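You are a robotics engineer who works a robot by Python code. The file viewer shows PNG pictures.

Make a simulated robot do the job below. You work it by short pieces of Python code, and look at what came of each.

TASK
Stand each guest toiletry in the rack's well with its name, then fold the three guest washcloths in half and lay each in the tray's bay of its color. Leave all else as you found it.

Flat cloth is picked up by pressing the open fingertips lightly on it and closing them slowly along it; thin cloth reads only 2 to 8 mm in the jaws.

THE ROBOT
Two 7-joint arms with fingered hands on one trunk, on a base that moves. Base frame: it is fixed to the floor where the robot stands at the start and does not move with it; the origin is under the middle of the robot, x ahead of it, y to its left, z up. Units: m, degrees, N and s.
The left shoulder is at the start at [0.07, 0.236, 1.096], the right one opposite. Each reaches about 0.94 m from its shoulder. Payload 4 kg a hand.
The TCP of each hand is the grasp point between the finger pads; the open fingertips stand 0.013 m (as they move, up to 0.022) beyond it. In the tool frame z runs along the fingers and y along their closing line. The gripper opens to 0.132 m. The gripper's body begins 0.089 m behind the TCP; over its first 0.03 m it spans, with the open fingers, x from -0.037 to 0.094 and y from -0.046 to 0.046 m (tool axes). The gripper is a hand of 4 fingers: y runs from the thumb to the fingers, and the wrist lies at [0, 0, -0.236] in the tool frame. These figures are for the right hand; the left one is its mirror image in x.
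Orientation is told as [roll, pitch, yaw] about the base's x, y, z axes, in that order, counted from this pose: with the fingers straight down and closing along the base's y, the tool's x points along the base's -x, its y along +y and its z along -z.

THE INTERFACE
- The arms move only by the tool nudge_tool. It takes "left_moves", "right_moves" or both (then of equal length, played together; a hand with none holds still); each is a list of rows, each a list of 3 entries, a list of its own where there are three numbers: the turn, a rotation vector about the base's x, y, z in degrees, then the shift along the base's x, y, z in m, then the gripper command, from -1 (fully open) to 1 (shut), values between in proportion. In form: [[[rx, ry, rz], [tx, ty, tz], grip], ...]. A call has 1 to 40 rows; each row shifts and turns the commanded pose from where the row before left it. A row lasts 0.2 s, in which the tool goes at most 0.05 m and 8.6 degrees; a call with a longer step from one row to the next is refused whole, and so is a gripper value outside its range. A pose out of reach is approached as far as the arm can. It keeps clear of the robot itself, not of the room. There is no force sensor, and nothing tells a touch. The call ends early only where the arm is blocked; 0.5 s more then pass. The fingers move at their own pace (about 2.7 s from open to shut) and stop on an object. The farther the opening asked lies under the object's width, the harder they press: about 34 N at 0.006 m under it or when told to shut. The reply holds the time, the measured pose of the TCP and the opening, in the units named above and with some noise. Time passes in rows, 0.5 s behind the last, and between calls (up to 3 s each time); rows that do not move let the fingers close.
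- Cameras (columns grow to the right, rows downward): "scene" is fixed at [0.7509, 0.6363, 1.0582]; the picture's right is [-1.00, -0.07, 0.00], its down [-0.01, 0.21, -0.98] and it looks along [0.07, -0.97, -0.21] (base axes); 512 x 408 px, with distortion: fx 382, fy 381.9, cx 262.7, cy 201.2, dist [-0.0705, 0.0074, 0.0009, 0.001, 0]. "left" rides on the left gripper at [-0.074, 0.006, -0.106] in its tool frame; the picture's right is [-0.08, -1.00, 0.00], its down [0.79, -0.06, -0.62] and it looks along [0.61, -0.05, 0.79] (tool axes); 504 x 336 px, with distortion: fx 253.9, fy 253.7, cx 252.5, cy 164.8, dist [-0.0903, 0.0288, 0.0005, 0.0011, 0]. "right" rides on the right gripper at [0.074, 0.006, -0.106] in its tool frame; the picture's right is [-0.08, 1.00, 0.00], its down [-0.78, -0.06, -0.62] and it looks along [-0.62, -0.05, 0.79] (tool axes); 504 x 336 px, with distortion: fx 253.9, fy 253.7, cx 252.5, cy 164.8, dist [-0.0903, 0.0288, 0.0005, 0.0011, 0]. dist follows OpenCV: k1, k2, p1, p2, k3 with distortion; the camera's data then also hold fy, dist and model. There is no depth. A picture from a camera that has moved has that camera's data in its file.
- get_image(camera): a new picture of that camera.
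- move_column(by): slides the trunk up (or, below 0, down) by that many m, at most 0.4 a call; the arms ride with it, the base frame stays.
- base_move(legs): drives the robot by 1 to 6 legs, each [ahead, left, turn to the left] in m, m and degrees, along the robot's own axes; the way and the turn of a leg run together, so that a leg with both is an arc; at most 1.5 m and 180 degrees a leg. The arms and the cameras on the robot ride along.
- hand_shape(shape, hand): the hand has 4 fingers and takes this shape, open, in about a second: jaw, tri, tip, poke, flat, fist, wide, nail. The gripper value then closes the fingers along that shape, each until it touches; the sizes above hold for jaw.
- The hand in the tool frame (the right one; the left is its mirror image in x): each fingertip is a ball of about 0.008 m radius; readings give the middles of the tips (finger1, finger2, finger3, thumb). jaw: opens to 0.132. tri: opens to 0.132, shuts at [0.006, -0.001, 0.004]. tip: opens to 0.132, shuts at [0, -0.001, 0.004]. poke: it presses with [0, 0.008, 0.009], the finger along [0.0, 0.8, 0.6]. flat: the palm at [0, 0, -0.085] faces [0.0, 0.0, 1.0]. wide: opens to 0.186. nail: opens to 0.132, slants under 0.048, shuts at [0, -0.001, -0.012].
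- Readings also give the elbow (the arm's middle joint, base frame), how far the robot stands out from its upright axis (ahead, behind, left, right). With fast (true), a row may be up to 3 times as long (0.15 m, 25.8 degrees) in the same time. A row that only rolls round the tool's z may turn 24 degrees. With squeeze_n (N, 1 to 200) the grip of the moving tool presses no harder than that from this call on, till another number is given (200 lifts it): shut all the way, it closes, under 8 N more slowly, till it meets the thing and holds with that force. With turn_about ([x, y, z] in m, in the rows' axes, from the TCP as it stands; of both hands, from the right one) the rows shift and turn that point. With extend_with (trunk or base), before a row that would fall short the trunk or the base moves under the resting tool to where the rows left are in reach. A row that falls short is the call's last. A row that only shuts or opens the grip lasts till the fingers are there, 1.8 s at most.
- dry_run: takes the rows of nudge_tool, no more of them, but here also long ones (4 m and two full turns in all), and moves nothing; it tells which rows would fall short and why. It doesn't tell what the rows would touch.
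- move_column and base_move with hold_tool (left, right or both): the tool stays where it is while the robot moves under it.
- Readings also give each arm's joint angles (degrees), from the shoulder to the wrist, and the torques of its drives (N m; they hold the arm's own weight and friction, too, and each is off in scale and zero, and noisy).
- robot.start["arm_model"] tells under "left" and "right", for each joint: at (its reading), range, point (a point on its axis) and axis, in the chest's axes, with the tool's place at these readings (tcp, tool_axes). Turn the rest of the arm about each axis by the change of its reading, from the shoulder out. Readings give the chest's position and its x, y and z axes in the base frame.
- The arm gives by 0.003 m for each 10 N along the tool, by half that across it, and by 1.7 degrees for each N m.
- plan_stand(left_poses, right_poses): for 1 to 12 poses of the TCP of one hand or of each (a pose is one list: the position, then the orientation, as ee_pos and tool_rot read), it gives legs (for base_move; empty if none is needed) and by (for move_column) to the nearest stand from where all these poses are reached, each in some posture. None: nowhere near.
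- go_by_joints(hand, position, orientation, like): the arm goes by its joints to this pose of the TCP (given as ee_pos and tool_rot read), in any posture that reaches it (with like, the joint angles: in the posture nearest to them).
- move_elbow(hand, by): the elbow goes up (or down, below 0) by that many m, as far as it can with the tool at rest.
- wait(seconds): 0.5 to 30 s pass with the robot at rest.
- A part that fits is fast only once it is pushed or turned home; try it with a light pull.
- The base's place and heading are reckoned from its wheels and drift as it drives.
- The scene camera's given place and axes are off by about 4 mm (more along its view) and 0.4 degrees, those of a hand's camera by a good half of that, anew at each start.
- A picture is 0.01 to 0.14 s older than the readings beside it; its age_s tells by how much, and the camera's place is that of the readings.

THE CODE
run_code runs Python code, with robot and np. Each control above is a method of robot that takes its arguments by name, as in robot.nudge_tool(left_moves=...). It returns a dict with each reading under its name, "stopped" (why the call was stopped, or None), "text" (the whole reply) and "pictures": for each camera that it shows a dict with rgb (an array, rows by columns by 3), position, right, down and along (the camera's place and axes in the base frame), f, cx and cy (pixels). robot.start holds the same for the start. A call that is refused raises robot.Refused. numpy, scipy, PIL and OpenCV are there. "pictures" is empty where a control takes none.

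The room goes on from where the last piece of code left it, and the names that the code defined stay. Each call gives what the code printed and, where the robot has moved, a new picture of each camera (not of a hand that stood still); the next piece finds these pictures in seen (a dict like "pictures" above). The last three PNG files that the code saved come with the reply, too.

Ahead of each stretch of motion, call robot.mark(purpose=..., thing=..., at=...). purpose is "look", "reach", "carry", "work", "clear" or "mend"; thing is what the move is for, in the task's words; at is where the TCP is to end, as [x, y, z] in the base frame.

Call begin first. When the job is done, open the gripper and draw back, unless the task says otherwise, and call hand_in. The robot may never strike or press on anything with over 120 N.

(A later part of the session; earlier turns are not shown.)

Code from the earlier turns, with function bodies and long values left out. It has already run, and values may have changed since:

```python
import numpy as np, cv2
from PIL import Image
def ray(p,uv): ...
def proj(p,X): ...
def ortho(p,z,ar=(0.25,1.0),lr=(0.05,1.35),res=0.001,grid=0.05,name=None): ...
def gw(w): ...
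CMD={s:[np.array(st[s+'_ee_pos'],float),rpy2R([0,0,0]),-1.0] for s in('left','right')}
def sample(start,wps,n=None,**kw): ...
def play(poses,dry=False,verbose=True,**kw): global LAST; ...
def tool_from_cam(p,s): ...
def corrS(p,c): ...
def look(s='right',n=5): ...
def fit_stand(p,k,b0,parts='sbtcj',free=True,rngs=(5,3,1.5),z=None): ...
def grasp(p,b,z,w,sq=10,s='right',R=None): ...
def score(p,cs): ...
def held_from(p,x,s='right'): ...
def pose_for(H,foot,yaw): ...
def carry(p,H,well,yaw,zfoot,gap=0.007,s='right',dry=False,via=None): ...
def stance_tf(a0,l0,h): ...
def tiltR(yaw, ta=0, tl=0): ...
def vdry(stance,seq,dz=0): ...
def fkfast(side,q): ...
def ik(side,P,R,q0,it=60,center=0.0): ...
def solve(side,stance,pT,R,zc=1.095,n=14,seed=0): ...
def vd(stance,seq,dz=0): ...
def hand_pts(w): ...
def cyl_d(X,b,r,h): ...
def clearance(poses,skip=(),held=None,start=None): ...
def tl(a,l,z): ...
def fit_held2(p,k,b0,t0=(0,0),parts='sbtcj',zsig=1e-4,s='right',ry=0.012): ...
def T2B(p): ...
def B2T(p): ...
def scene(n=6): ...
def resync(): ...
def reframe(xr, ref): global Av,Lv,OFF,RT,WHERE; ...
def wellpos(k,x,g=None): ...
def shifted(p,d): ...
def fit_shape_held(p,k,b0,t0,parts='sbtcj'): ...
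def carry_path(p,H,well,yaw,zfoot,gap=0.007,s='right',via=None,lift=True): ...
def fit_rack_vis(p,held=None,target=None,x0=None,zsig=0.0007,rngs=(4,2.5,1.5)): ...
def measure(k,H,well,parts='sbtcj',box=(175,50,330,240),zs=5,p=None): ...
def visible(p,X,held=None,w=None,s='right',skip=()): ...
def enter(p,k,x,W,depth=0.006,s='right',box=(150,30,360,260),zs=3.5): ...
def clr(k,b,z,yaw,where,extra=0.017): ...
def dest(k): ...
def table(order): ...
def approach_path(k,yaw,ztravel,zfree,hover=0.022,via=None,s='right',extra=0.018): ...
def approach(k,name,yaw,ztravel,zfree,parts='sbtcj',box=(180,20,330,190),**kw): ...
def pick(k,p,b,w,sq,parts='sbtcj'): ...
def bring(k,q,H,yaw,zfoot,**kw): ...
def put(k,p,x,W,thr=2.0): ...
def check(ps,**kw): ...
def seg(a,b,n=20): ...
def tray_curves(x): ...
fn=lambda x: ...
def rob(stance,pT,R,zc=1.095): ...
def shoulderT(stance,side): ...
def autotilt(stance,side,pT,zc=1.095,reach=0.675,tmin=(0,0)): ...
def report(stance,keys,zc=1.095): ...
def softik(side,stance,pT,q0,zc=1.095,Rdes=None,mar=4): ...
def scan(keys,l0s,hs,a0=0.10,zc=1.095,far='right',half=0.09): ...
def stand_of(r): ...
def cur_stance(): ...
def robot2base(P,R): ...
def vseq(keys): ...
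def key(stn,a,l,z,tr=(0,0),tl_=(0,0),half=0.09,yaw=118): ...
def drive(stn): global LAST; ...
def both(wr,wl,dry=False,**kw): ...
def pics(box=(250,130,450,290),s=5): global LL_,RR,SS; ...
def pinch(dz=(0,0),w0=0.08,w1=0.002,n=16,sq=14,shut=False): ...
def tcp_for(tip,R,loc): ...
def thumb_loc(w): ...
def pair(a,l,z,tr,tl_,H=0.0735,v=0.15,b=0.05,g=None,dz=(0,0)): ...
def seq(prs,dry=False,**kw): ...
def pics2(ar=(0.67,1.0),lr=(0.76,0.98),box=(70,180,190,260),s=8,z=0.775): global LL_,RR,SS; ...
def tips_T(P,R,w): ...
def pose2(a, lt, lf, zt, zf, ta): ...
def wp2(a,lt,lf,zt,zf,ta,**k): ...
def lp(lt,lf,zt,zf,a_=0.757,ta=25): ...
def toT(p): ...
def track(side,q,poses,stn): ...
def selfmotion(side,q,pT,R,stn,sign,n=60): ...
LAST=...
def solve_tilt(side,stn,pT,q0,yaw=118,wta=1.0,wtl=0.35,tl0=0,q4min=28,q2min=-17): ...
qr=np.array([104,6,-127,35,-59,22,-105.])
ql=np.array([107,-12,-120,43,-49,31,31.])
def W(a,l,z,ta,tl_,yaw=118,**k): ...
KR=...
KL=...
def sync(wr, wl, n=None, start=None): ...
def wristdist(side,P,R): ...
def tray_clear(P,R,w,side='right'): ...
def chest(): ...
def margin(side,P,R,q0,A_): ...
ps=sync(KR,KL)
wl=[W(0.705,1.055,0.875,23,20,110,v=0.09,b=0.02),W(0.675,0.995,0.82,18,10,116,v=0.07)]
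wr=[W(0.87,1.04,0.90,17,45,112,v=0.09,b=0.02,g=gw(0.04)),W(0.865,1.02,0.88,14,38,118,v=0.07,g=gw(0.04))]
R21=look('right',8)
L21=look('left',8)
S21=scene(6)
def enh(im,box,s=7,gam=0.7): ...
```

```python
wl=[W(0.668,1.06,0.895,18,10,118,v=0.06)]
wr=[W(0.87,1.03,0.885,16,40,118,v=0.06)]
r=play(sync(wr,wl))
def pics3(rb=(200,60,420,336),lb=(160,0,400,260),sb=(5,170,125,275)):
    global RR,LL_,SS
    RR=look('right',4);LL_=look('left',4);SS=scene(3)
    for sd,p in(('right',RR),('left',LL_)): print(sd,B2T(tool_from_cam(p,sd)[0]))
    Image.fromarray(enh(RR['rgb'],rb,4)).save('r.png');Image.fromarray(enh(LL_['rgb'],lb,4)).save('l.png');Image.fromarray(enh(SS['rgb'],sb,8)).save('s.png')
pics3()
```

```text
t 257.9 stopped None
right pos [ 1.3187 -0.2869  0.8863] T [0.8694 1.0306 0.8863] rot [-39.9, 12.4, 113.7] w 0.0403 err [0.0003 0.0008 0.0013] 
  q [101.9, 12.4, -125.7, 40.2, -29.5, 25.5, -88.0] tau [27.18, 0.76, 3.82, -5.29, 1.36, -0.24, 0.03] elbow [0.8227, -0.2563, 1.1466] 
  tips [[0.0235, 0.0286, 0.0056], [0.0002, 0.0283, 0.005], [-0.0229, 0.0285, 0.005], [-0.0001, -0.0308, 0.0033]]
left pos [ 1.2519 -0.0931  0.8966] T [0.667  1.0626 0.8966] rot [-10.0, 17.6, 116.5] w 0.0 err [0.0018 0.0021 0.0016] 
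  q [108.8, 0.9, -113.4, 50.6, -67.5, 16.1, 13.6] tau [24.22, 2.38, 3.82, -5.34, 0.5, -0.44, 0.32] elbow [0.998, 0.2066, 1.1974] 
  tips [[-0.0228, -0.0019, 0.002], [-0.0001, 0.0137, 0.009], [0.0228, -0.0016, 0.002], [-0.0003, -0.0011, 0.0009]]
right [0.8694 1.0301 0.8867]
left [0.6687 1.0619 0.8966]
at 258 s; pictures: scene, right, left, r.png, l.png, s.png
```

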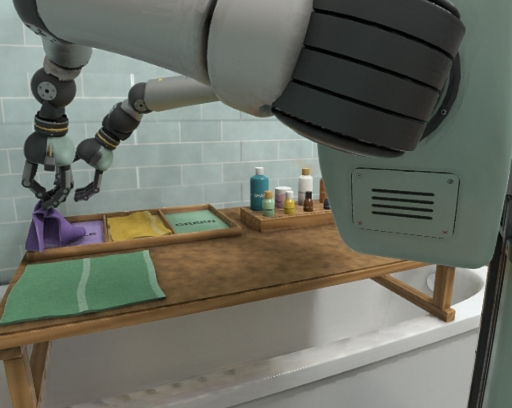

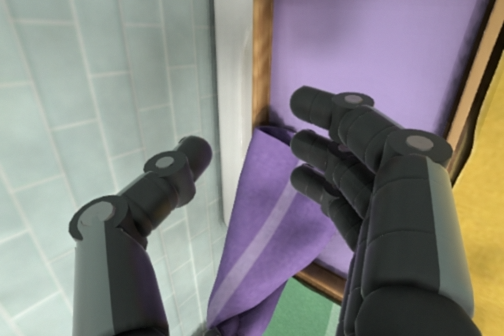

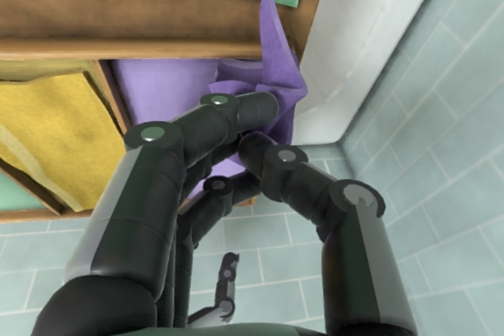

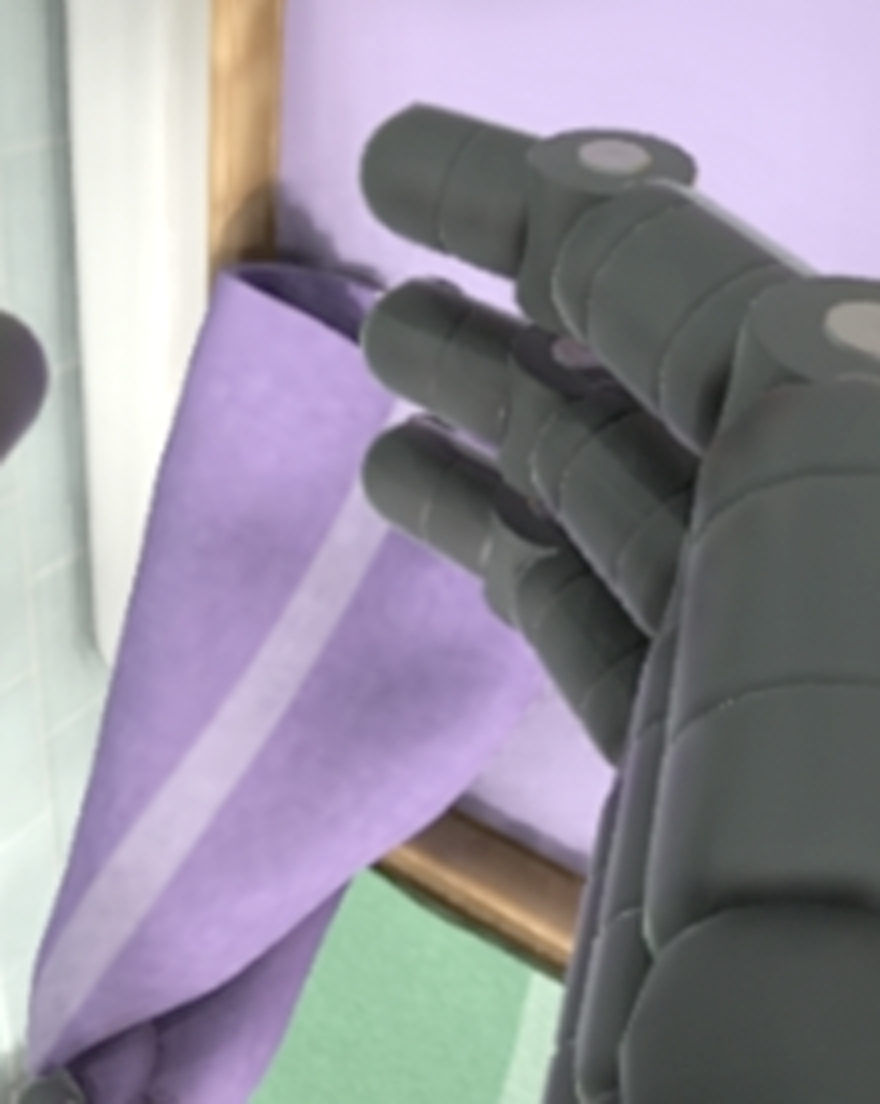

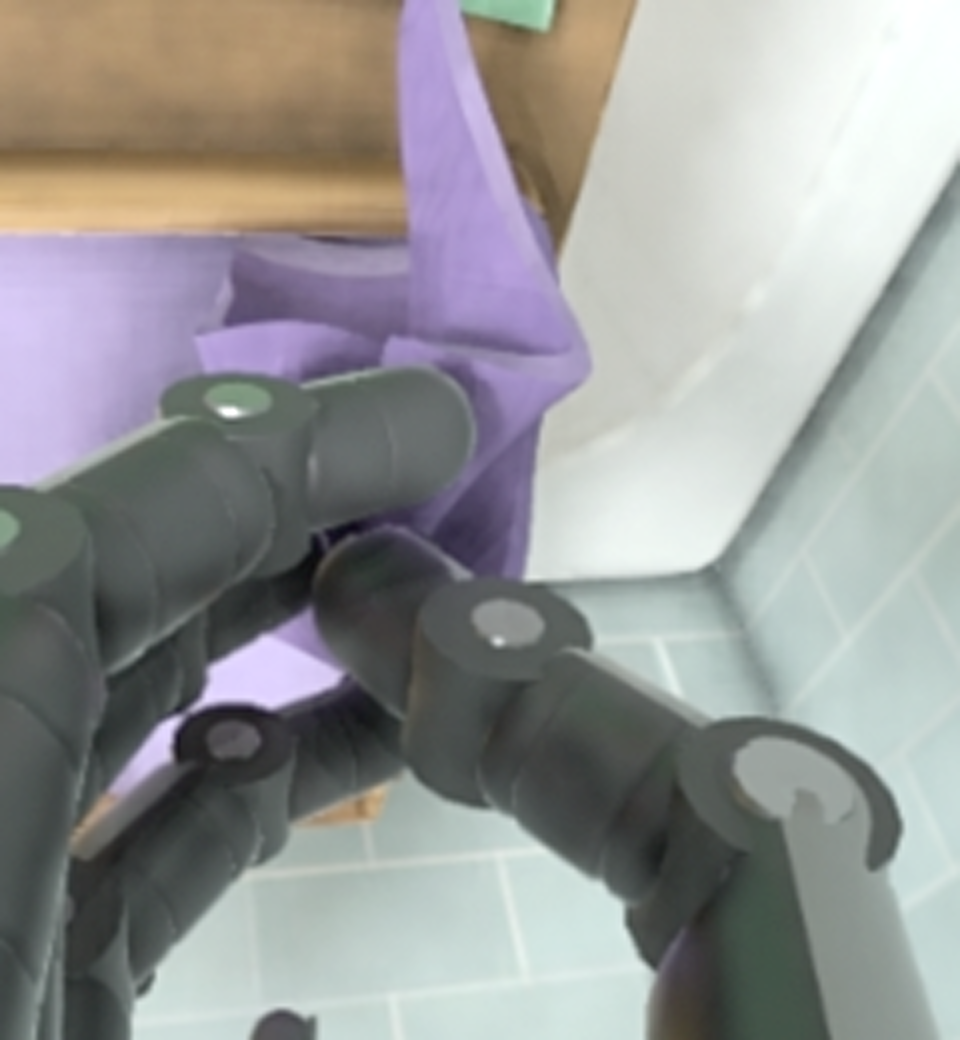

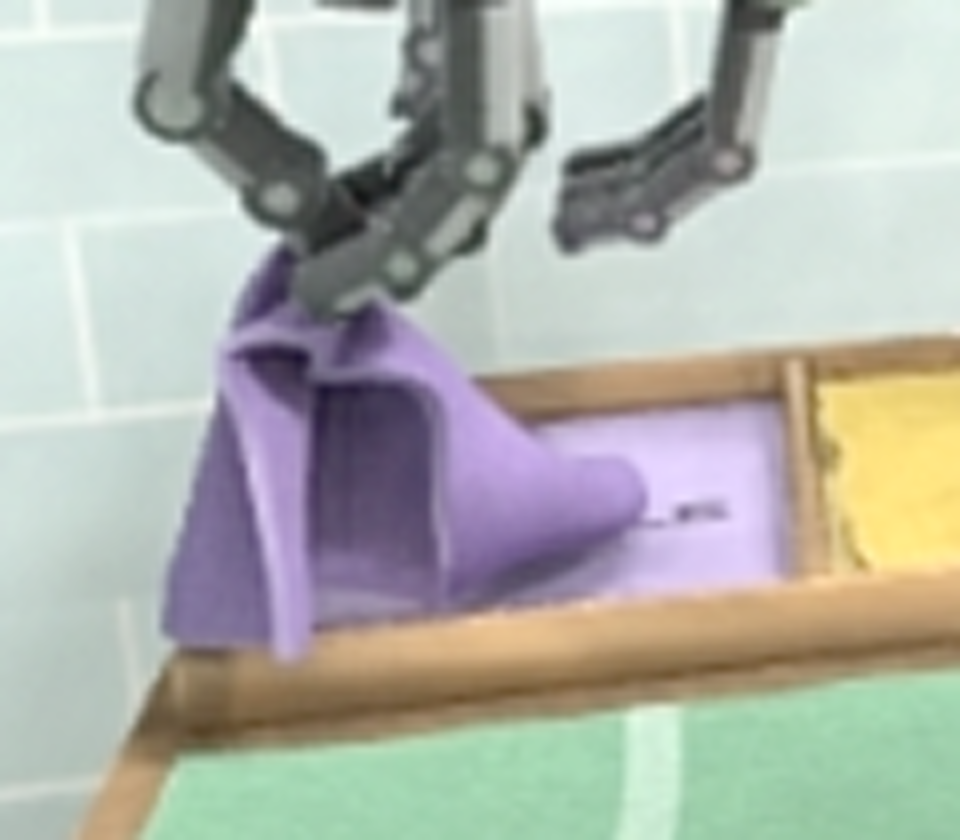

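```python
apex=tool_from_cam(LL_,'left')[0]+[0,0,-0.006]
def on_sphere(p,uv,c,d):
    r_=ray(p,np.array(uv,float)); o=np.array(p['position']); b=r_@(o-c); D=b*b-((o-c)@(o-c)-d*d)
    return [B2T(o+r_*t).round(3) for t in(-b-np.sqrt(D),-b+np.sqrt(D))] if D>0 else None
f=lambda x,y:(200+x/4,60+y/4)
print('apex',B2T(apex),proj(RR,apex),'cam',B2T(RR['position']))
for nm,uv,d in(('stripe end',f(445,372),0.213),('left lobe',f(220,270),0.222),('L hem end',f(385,290),0.245)):
    print(nm,on_sphere(RR,uv,apex,d))
print('right lobe (scene)',on_sphere(SS,(5+640/8,170+490/8),apex,0.222))
print('stripe px: right edge',f(392,528),f(230,790),f(80,1030))
Image.fromarray(enh(RR['rgb'],(180,60,504,336),3)).save('r.png')
```

```text
apex [0.6687 1.0619 0.8906] [222.4337 341.666 ] cam [0.9201 0.9551 0.9764]
stripe end [array([0.873, 1.004, 0.873]), array([0.806, 1.072, 0.728])]
left lobe [array([0.887, 1.021, 0.894]), array([0.831, 1.133, 0.756])]
L hem end [array([0.899, 0.986, 0.922]), array([0.815, 1.11 , 0.7  ])]
right lobe (scene) [array([0.461, 0.986, 0.877]), array([0.845, 1.001, 0.771])]
stripe px: right edge (298.0, 192.0) (257.5, 257.5) (220.0, 317.5)
at 258 s; pictures: r.png
```

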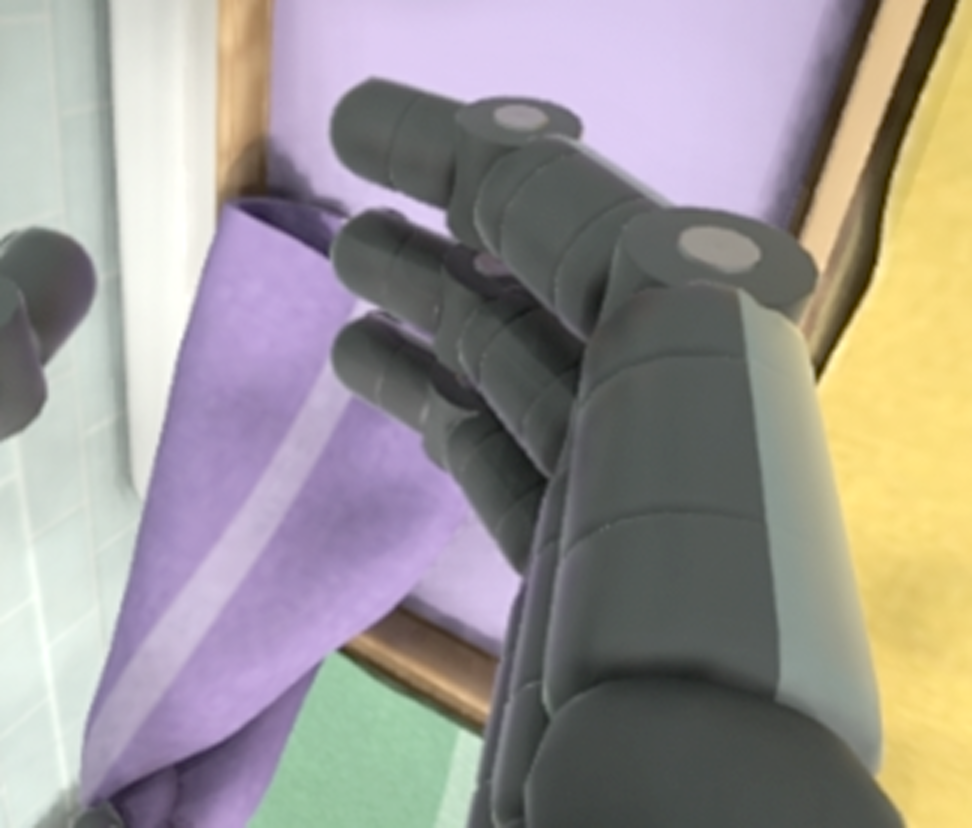

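```python
R22,S22=RR,SS
wr=[W(0.785,1.03,0.885,8,28,118,v=0.07,g=gw(0.10))]
ps={'right':sample(CMD['right'],wr,n=8)}; ps['left']=[list(CMD['left'])]*8
r=play(ps,dry=True)
if 'every row is in reach' in r['text']:
    r=play(ps); pics3(rb=(130,0,400,336))
```

```text
8 rows: every row is in reach
left fingertips at the last pose, as now bent (base frame): [[1.242, -0.073, 0.886], [1.24, -0.101, 0.885], [1.261, -0.112, 0.9], [1.251, -0.093, 0.894]]
right fingertips at the last pose, as now bent (base frame): [[1.27, -0.245, 0.871], [1.259, -0.225, 0.868], [1.249, -0.204, 0.865], [1.303, -0.199, 0.897]]
t 260.0 stopped None
right pos [ 1.2786 -0.2129  0.8858] T [0.7853 1.0299 0.8858] rot [-28.0, 7.1, 116.2] w 0.0994 err [ 0.0001 -0.0003  0.0008] 
  q [107.3, 6.6, -127.2, 45.1, -42.8, 30.4, -83.4] tau [26.14, 1.44, 3.65, -5.67, 1.03, -0.12, -0.01] elbow [0.8303, -0.2216, 1.1813] 
  tips [[0.0239, 0.0583, 0.0054], [0.0001, 0.0574, 0.0056], [-0.0228, 0.0589, 0.005], [-0.0002, -0.0601, 0.0039]]
left pos [ 1.252  -0.0936  0.8967] T [0.6675 1.0624 0.8967] rot [-9.9, 17.4, 116.4] w 0.0 err [0.0019 0.0016 0.0017] 
  q [108.8, 0.7, -113.5, 50.3, -67.5, 16.2, 13.6] tau [23.98, 2.05, 3.71, -4.67, 0.56, -0.49, 0.4] elbow [0.9949, 0.208, 1.1954] 
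  tips [[-0.0234, 0.0009, 0.0036], [0.0002, 0.0108, 0.0081], [0.0233, 0.0009, 0.0043], [-0.0003, -0.0011, 0.0009]]
right [0.7866 1.0296 0.8863]
left [0.6679 1.0626 0.8972]
at 263 s; pictures: scene, right, r.png, l.png, s.png
```

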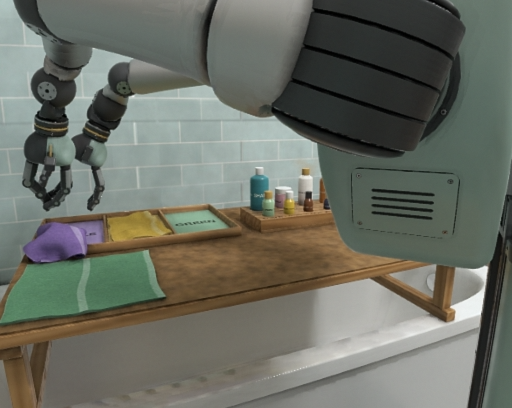

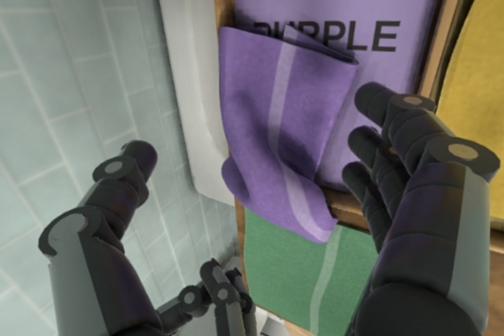

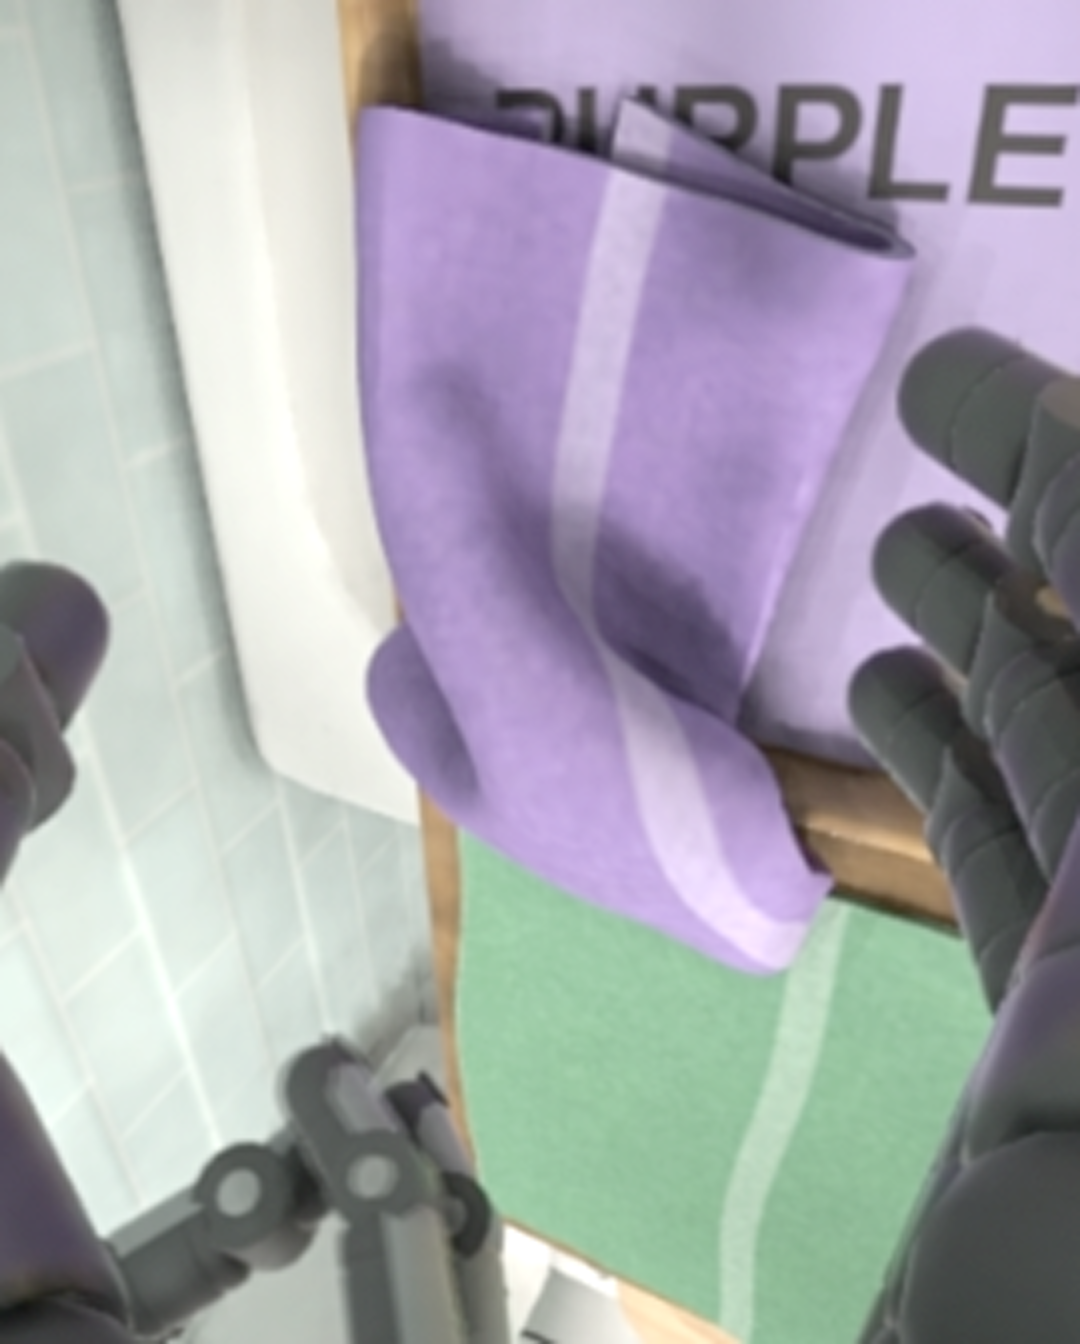

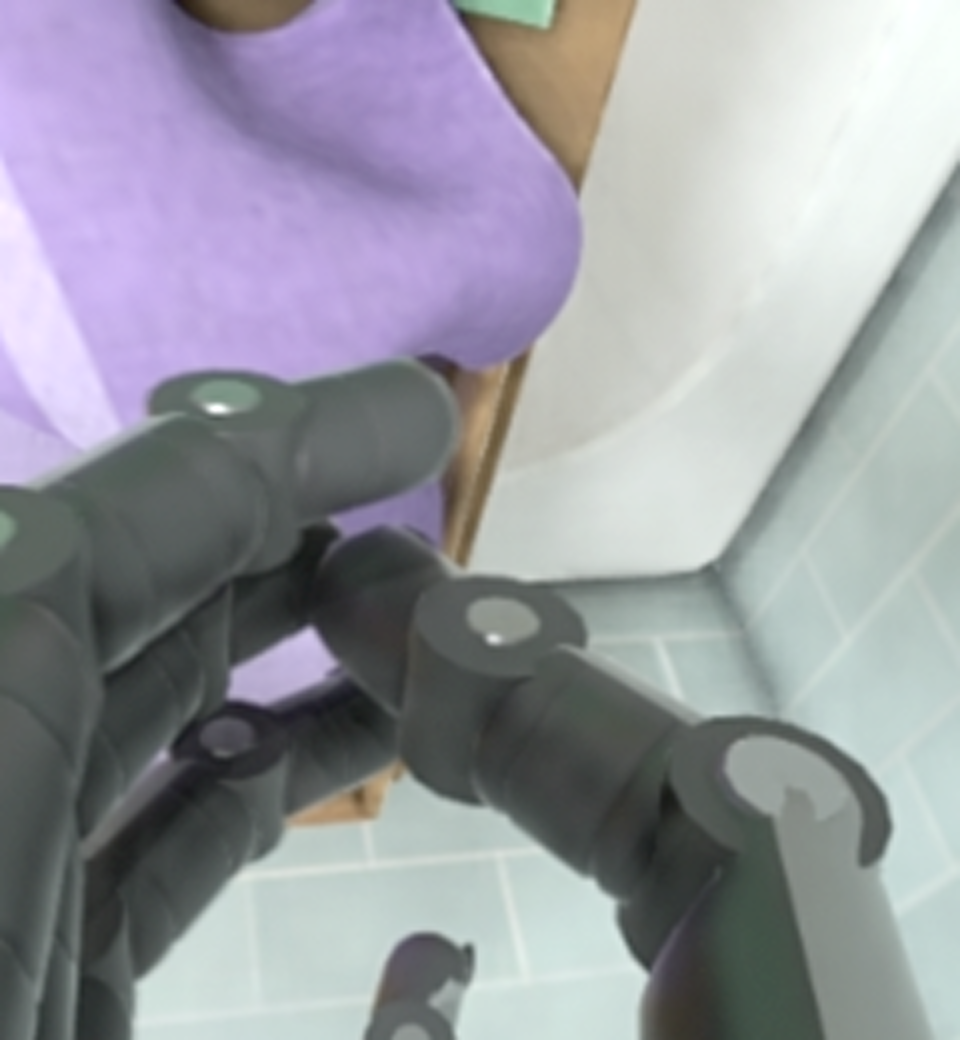

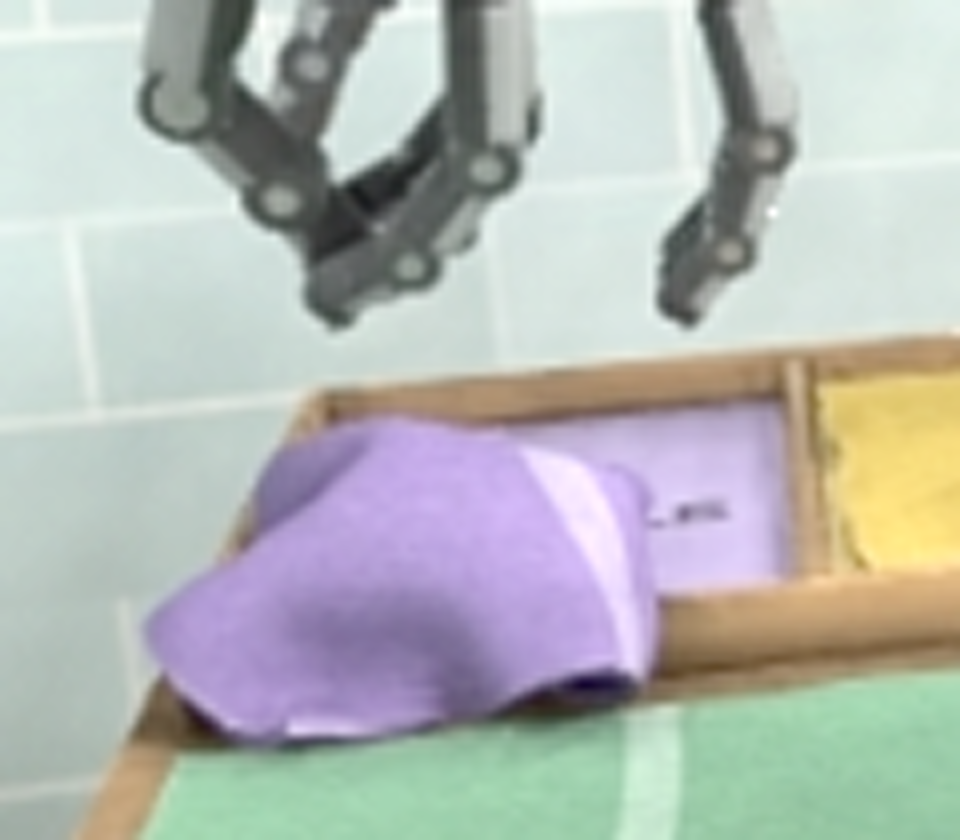

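```python
R23=look('right',6);L23=look('left',6);S23=scene(4)
a=ortho(R23,0.785,(0.58,0.90),(0.92,1.16),0.0004,0.025); b=ortho(L23,0.785,(0.58,0.90),(0.92,1.16),0.0004,0.025)
Image.fromarray(np.hstack([a,b])).save('o.png')
Image.fromarray(enh(L23['rgb'],(0,0,504,336),2)).save('l.png')
```

```text
at 270 s; pictures: o.png, l.png
```

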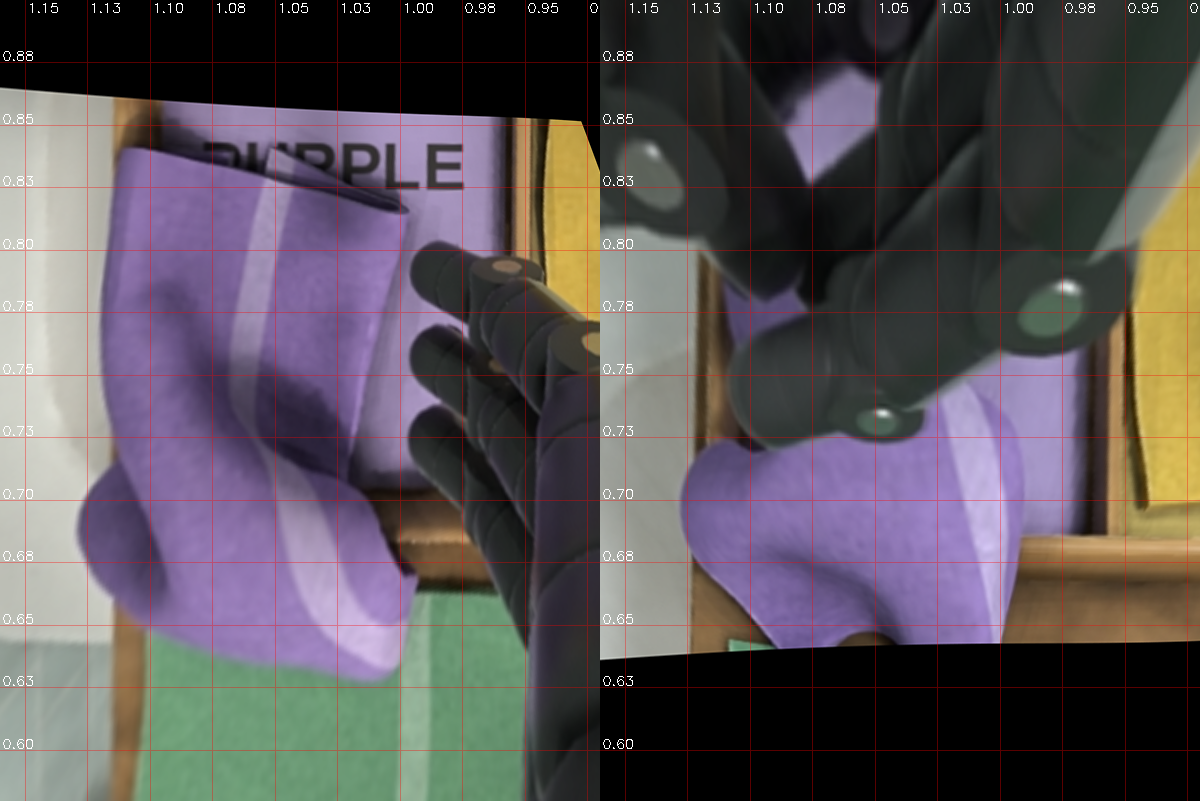

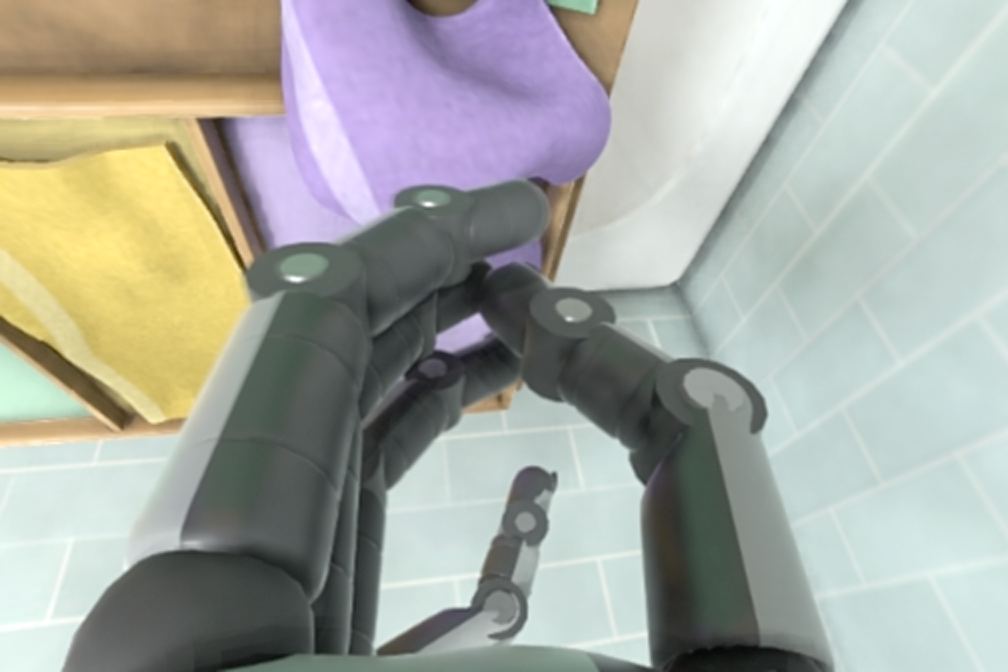

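```python
robot.mark(purpose='reach',thing='green washcloth',at=[float(x) for x in tl(0.592,0.993,0.777)])
g72=gw(0.072)
wr=[W(0.68,1.005,0.885,3,10,118,v=0.14,b=0.04,g=g72),W(0.592,0.993,0.845,0,-1.2,118,v=0.1,g=g72)]
wl=[W(0.51,1.02,0.885,5,2,118,v=0.14,b=0.04,g=g72),W(0.425,0.997,0.845,0,-1.2,118,v=0.1,g=g72)]
ps=sync(wr,wl); r=play(ps,dry=True)
if 'every row is in reach' in r['text']:
    r=play(ps); pics2((0.36,0.68),(0.85,1.14),(0,190,200,340),5,0.766)
stn=cur_stance()
for st in[stn,(0.11,0.50,38),(0.11,0.48,34)]:
    print(st)
    for pr_,pl_ in(([0.895,0.775,0.875],[0.735,0.78,0.865]),([0.90,0.675,0.80],[0.735,0.675,0.795])):
        print('   R',solve_tilt('right',st,pr_,qr),'L',solve_tilt('left',st,pl_,ql,q4min=22))
```

```text
13 rows: every row is in reach
left fingertips at the last pose, as now bent (base frame): [[1.069, 0.113, 0.841], [1.071, 0.088, 0.837], [1.09, 0.072, 0.841], [1.081, 0.093, 0.843]]
right fingertips at the last pose, as now bent (base frame): [[1.115, -0.107, 0.84], [1.104, -0.087, 0.841], [1.093, -0.067, 0.841], [1.208, -0.031, 0.84]]
t 274.2 stopped None
right pos [ 1.1546 -0.0613  0.8472] T [0.5932 0.9916 0.8472] rot [1.2, -0.1, 117.9] w 0.0727 err [-0.0007 -0.0017  0.0022] 
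  q [111.5, -14.1, -134.6, 47.4, -66.1, 48.5, -76.8] tau [23.62, 4.96, 2.09, -5.91, 0.05, 0.02, 0.06] elbow [0.8541, -0.1028, 1.1957] 
  tips [[0.0231, 0.0447, 0.0064], [-0.0002, 0.043, 0.0045], [-0.0234, 0.0434, 0.005], [0.0005, -0.0457, 0.0043]]
left pos [1.0797 0.0922 0.8449] T [0.4225 0.9975 0.8449] rot [1.3, 0.0, 118.1] w 0.0721 err [-0.0007  0.0024 -0.0001] 
  q [116.7, 27.5, -115.4, 103.2, -71.7, 20.9, 33.9] tau [19.04, -0.19, 6.01, -3.86, -0.08, -0.2, 0.36] elbow [1.0194, 0.3732, 1.2279] 
  tips [[-0.0224, 0.0442, 0.0046], [-0.0006, 0.0441, 0.0049], [0.0231, 0.0441, 0.0045], [-0.0008, -0.0448, 0.0039]]
right [0.5926 0.9917 0.8478]
left [0.4248 0.9988 0.8457]
(np.float64(0.10760022553699065), np.float64(0.5610574910410623), np.float64(40.50409659763475))
   R (array([ 2., 10.]), 0.0, array([ 106.,   19., -134.,   30.,  -71.,   46., -123.])) L (array([ 20., -20.]), 0.0, array([ 104.,  -17., -114.,   46.,  -47.,   36.,   40.]))
   R (array([0., 1.]), 0.0, array([ 104.,   29., -136.,   43.,  -70.,   37., -123.])) L (array([ 29., -20.]), 0.0, array([ 86., -17., -92.,  56., -53.,  -2.,  31.]))
(0.11, 0.5, 38)
   R (array([ 3., 18.]), 0.0, array([ 104.,   13., -134.,   28.,  -58.,   49., -112.])) L (array([ 15., -17.]), 0.0, array([ 105.,  -17., -126.,   37.,  -47.,   50.,   38.]))
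   R (array([1., 7.]), 0.0, array([  99.,   19., -132.,   31.,  -67.,   41., -123.])) L (array([ 19., -20.]), 0.0, array([  96.,  -17., -112.,   47.,  -49.,   27.,   39.]))
(0.11, 0.48, 34)
   R (array([ 4., 23.]), 0.0, array([ 103.,    9., -136.,   28.,  -45.,   51., -102.])) L (array([11., -9.]), 0.0, array([ 107.,  -17., -131.,   36.,  -55.,   49.,   34.]))
   R (array([ 2., 13.]), 0.0, array([  98.,   14., -130.,   29.,  -61.,   42., -120.])) L (array([ 11., -20.]), 0.0, array([  99.,  -17., -122.,   41.,  -48.,   42.,   41.]))
at 274 s; pictures: scene, right, left, o.png, s.png, h.png
```

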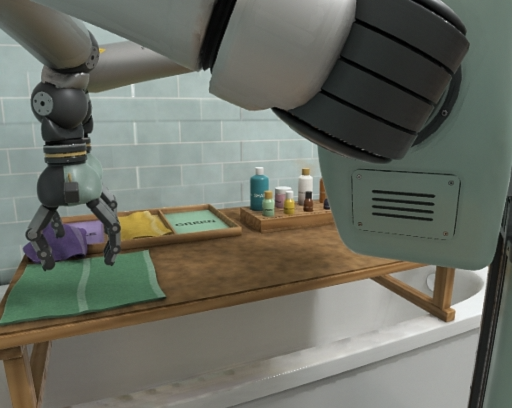

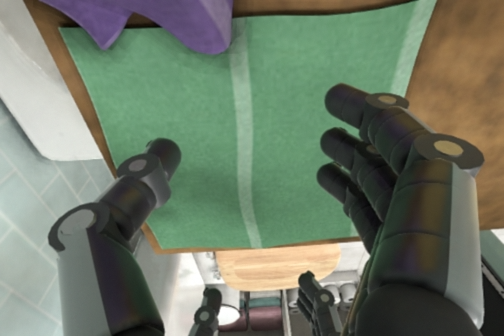

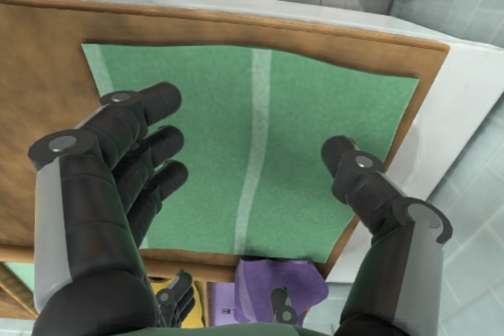

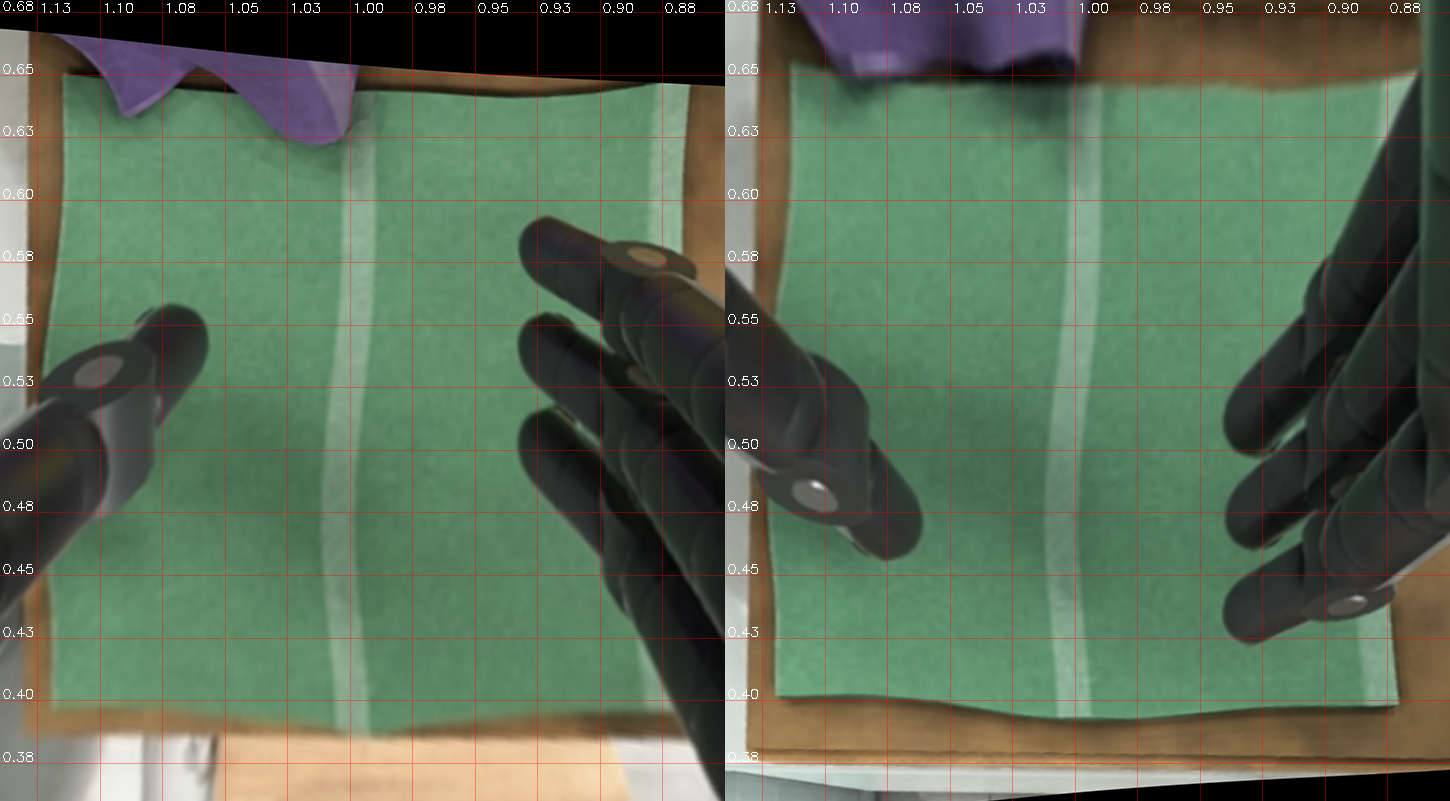

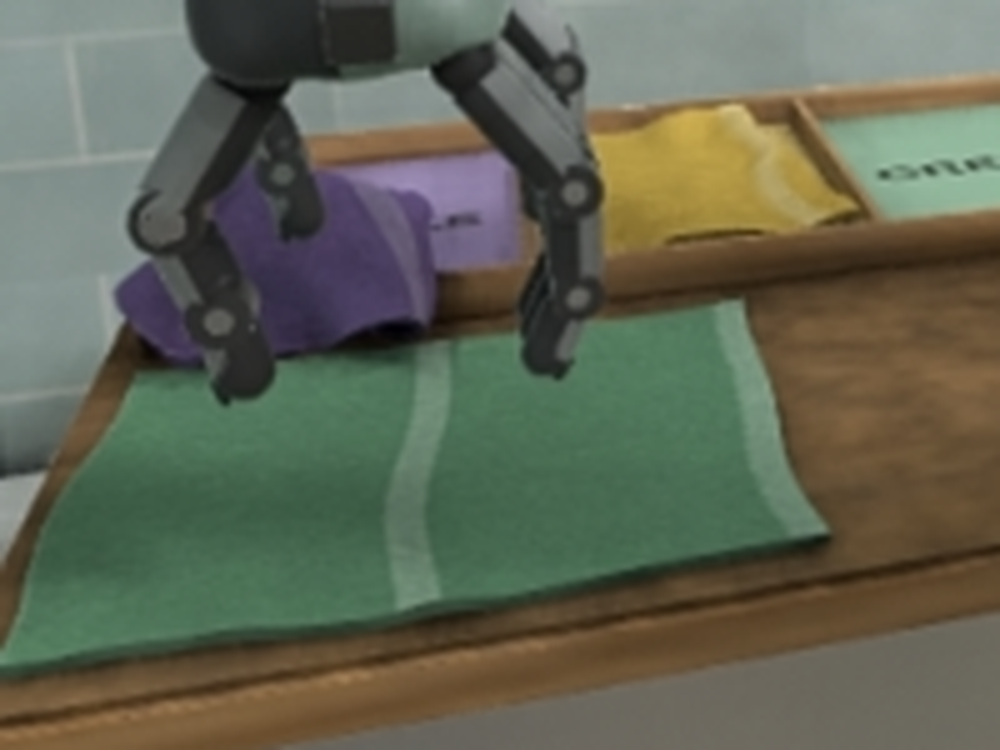

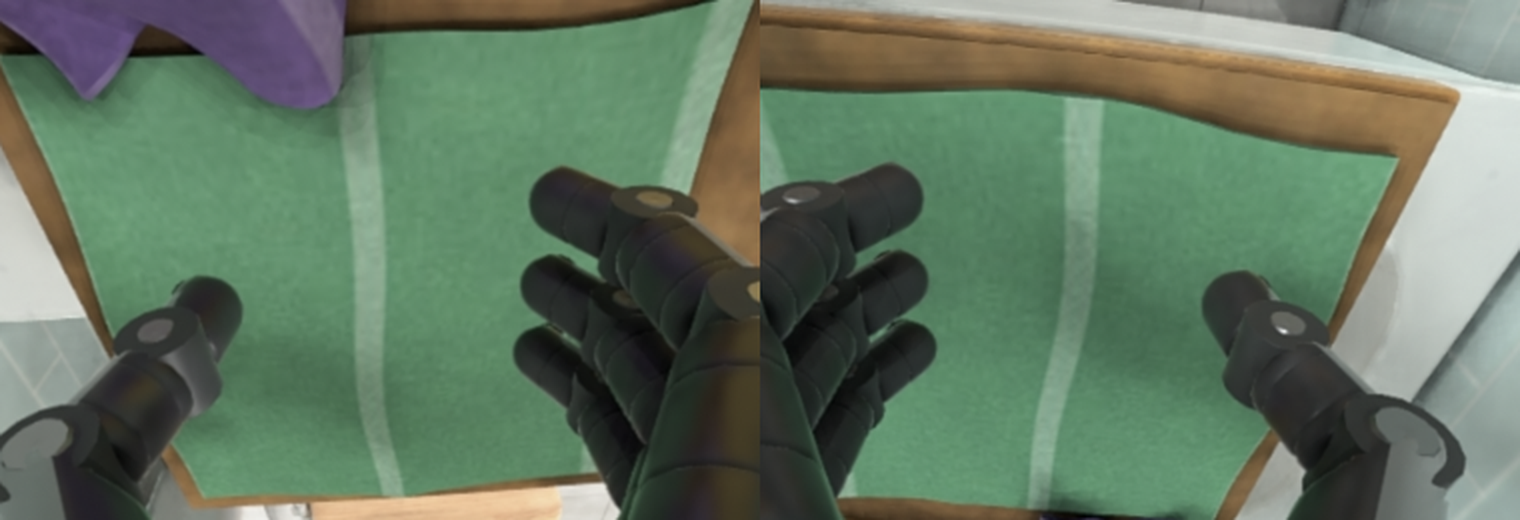

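```python
RC3=tiltR(117,0,-1.0)
print('free tau',LAST['right_joint torques'],LAST['left_joint torques'])
wr=[dict(p=tl(0.587,0.992,0.79),R=RC3,v=0.1,b=0.005),dict(p=tl(0.587,0.992,0.773),R=RC3,v=0.03)]
wl=[dict(p=tl(0.43,0.996,0.79),R=RC3,v=0.1,b=0.005),dict(p=tl(0.43,0.996,0.773),R=RC3,v=0.03)]
ps=sync(wr,wl); r=play(ps,dry=True)
if 'every row is in reach' in r['text']:
    r=play(ps); pics2((0.36,0.68),(0.88,1.11),(0,190,200,340),5,0.766)
```

```text
free tau [23.62, 4.96, 2.09, -5.91, 0.05, 0.02, 0.06] [19.04, -0.19, 6.01, -3.86, -0.08, -0.2, 0.36]
7 rows: every row is in reach
left fingertips at the last pose, as now bent (base frame): [[1.031, 0.088, 0.769], [1.042, 0.067, 0.769], [1.052, 0.047, 0.769], [1.121, 0.108, 0.768]]
right fingertips at the last pose, as now bent (base frame): [[1.123, -0.096, 0.768], [1.114, -0.075, 0.769], [1.103, -0.055, 0.769], [1.193, -0.035, 0.768]]
t 276.0 stopped None
right pos [ 1.1512 -0.0562  0.7756] T [0.5871 0.991  0.7756] rot [0.9, 0.1, 117.1] w 0.0726 err [-0.0008 -0.0006  0.0026] 
  q [103.6, -12.7, -131.1, 47.7, -64.7, 38.7, -74.8] tau [19.87, 2.62, 1.62, -3.52, -0.43, 0.34, 0.03] elbow [0.8645, -0.111, 1.1548] 
  tips [[0.0235, 0.0439, 0.0047], [-0.0002, 0.043, 0.0045], [-0.0234, 0.0434, 0.005], [0.0003, -0.0469, 0.0041]]
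left pos [1.0813 0.0874 0.777 ] T [0.4275 0.9967 0.777 ] rot [0.9, 0.2, 117.2] w 0.0715 err [-0.0006  0.0025  0.004 ] 
  q [109.0, 25.9, -117.9, 101.3, -67.1, 13.5, 33.0] tau [16.07, 0.38, 3.49, -2.92, -0.37, 0.04, 0.24] elbow [1.0349, 0.3593, 1.1854] 
  tips [[-0.0224, 0.0442, 0.0046], [-0.0006, 0.0441, 0.0049], [0.0231, 0.0441, 0.0045], [-0.0008, -0.0448, 0.0039]]
right [0.588  0.9895 0.7769]
left [0.4306 0.9975 0.7762]
at 276 s; pictures: scene, right, left, o.png, s.png, h.png
```

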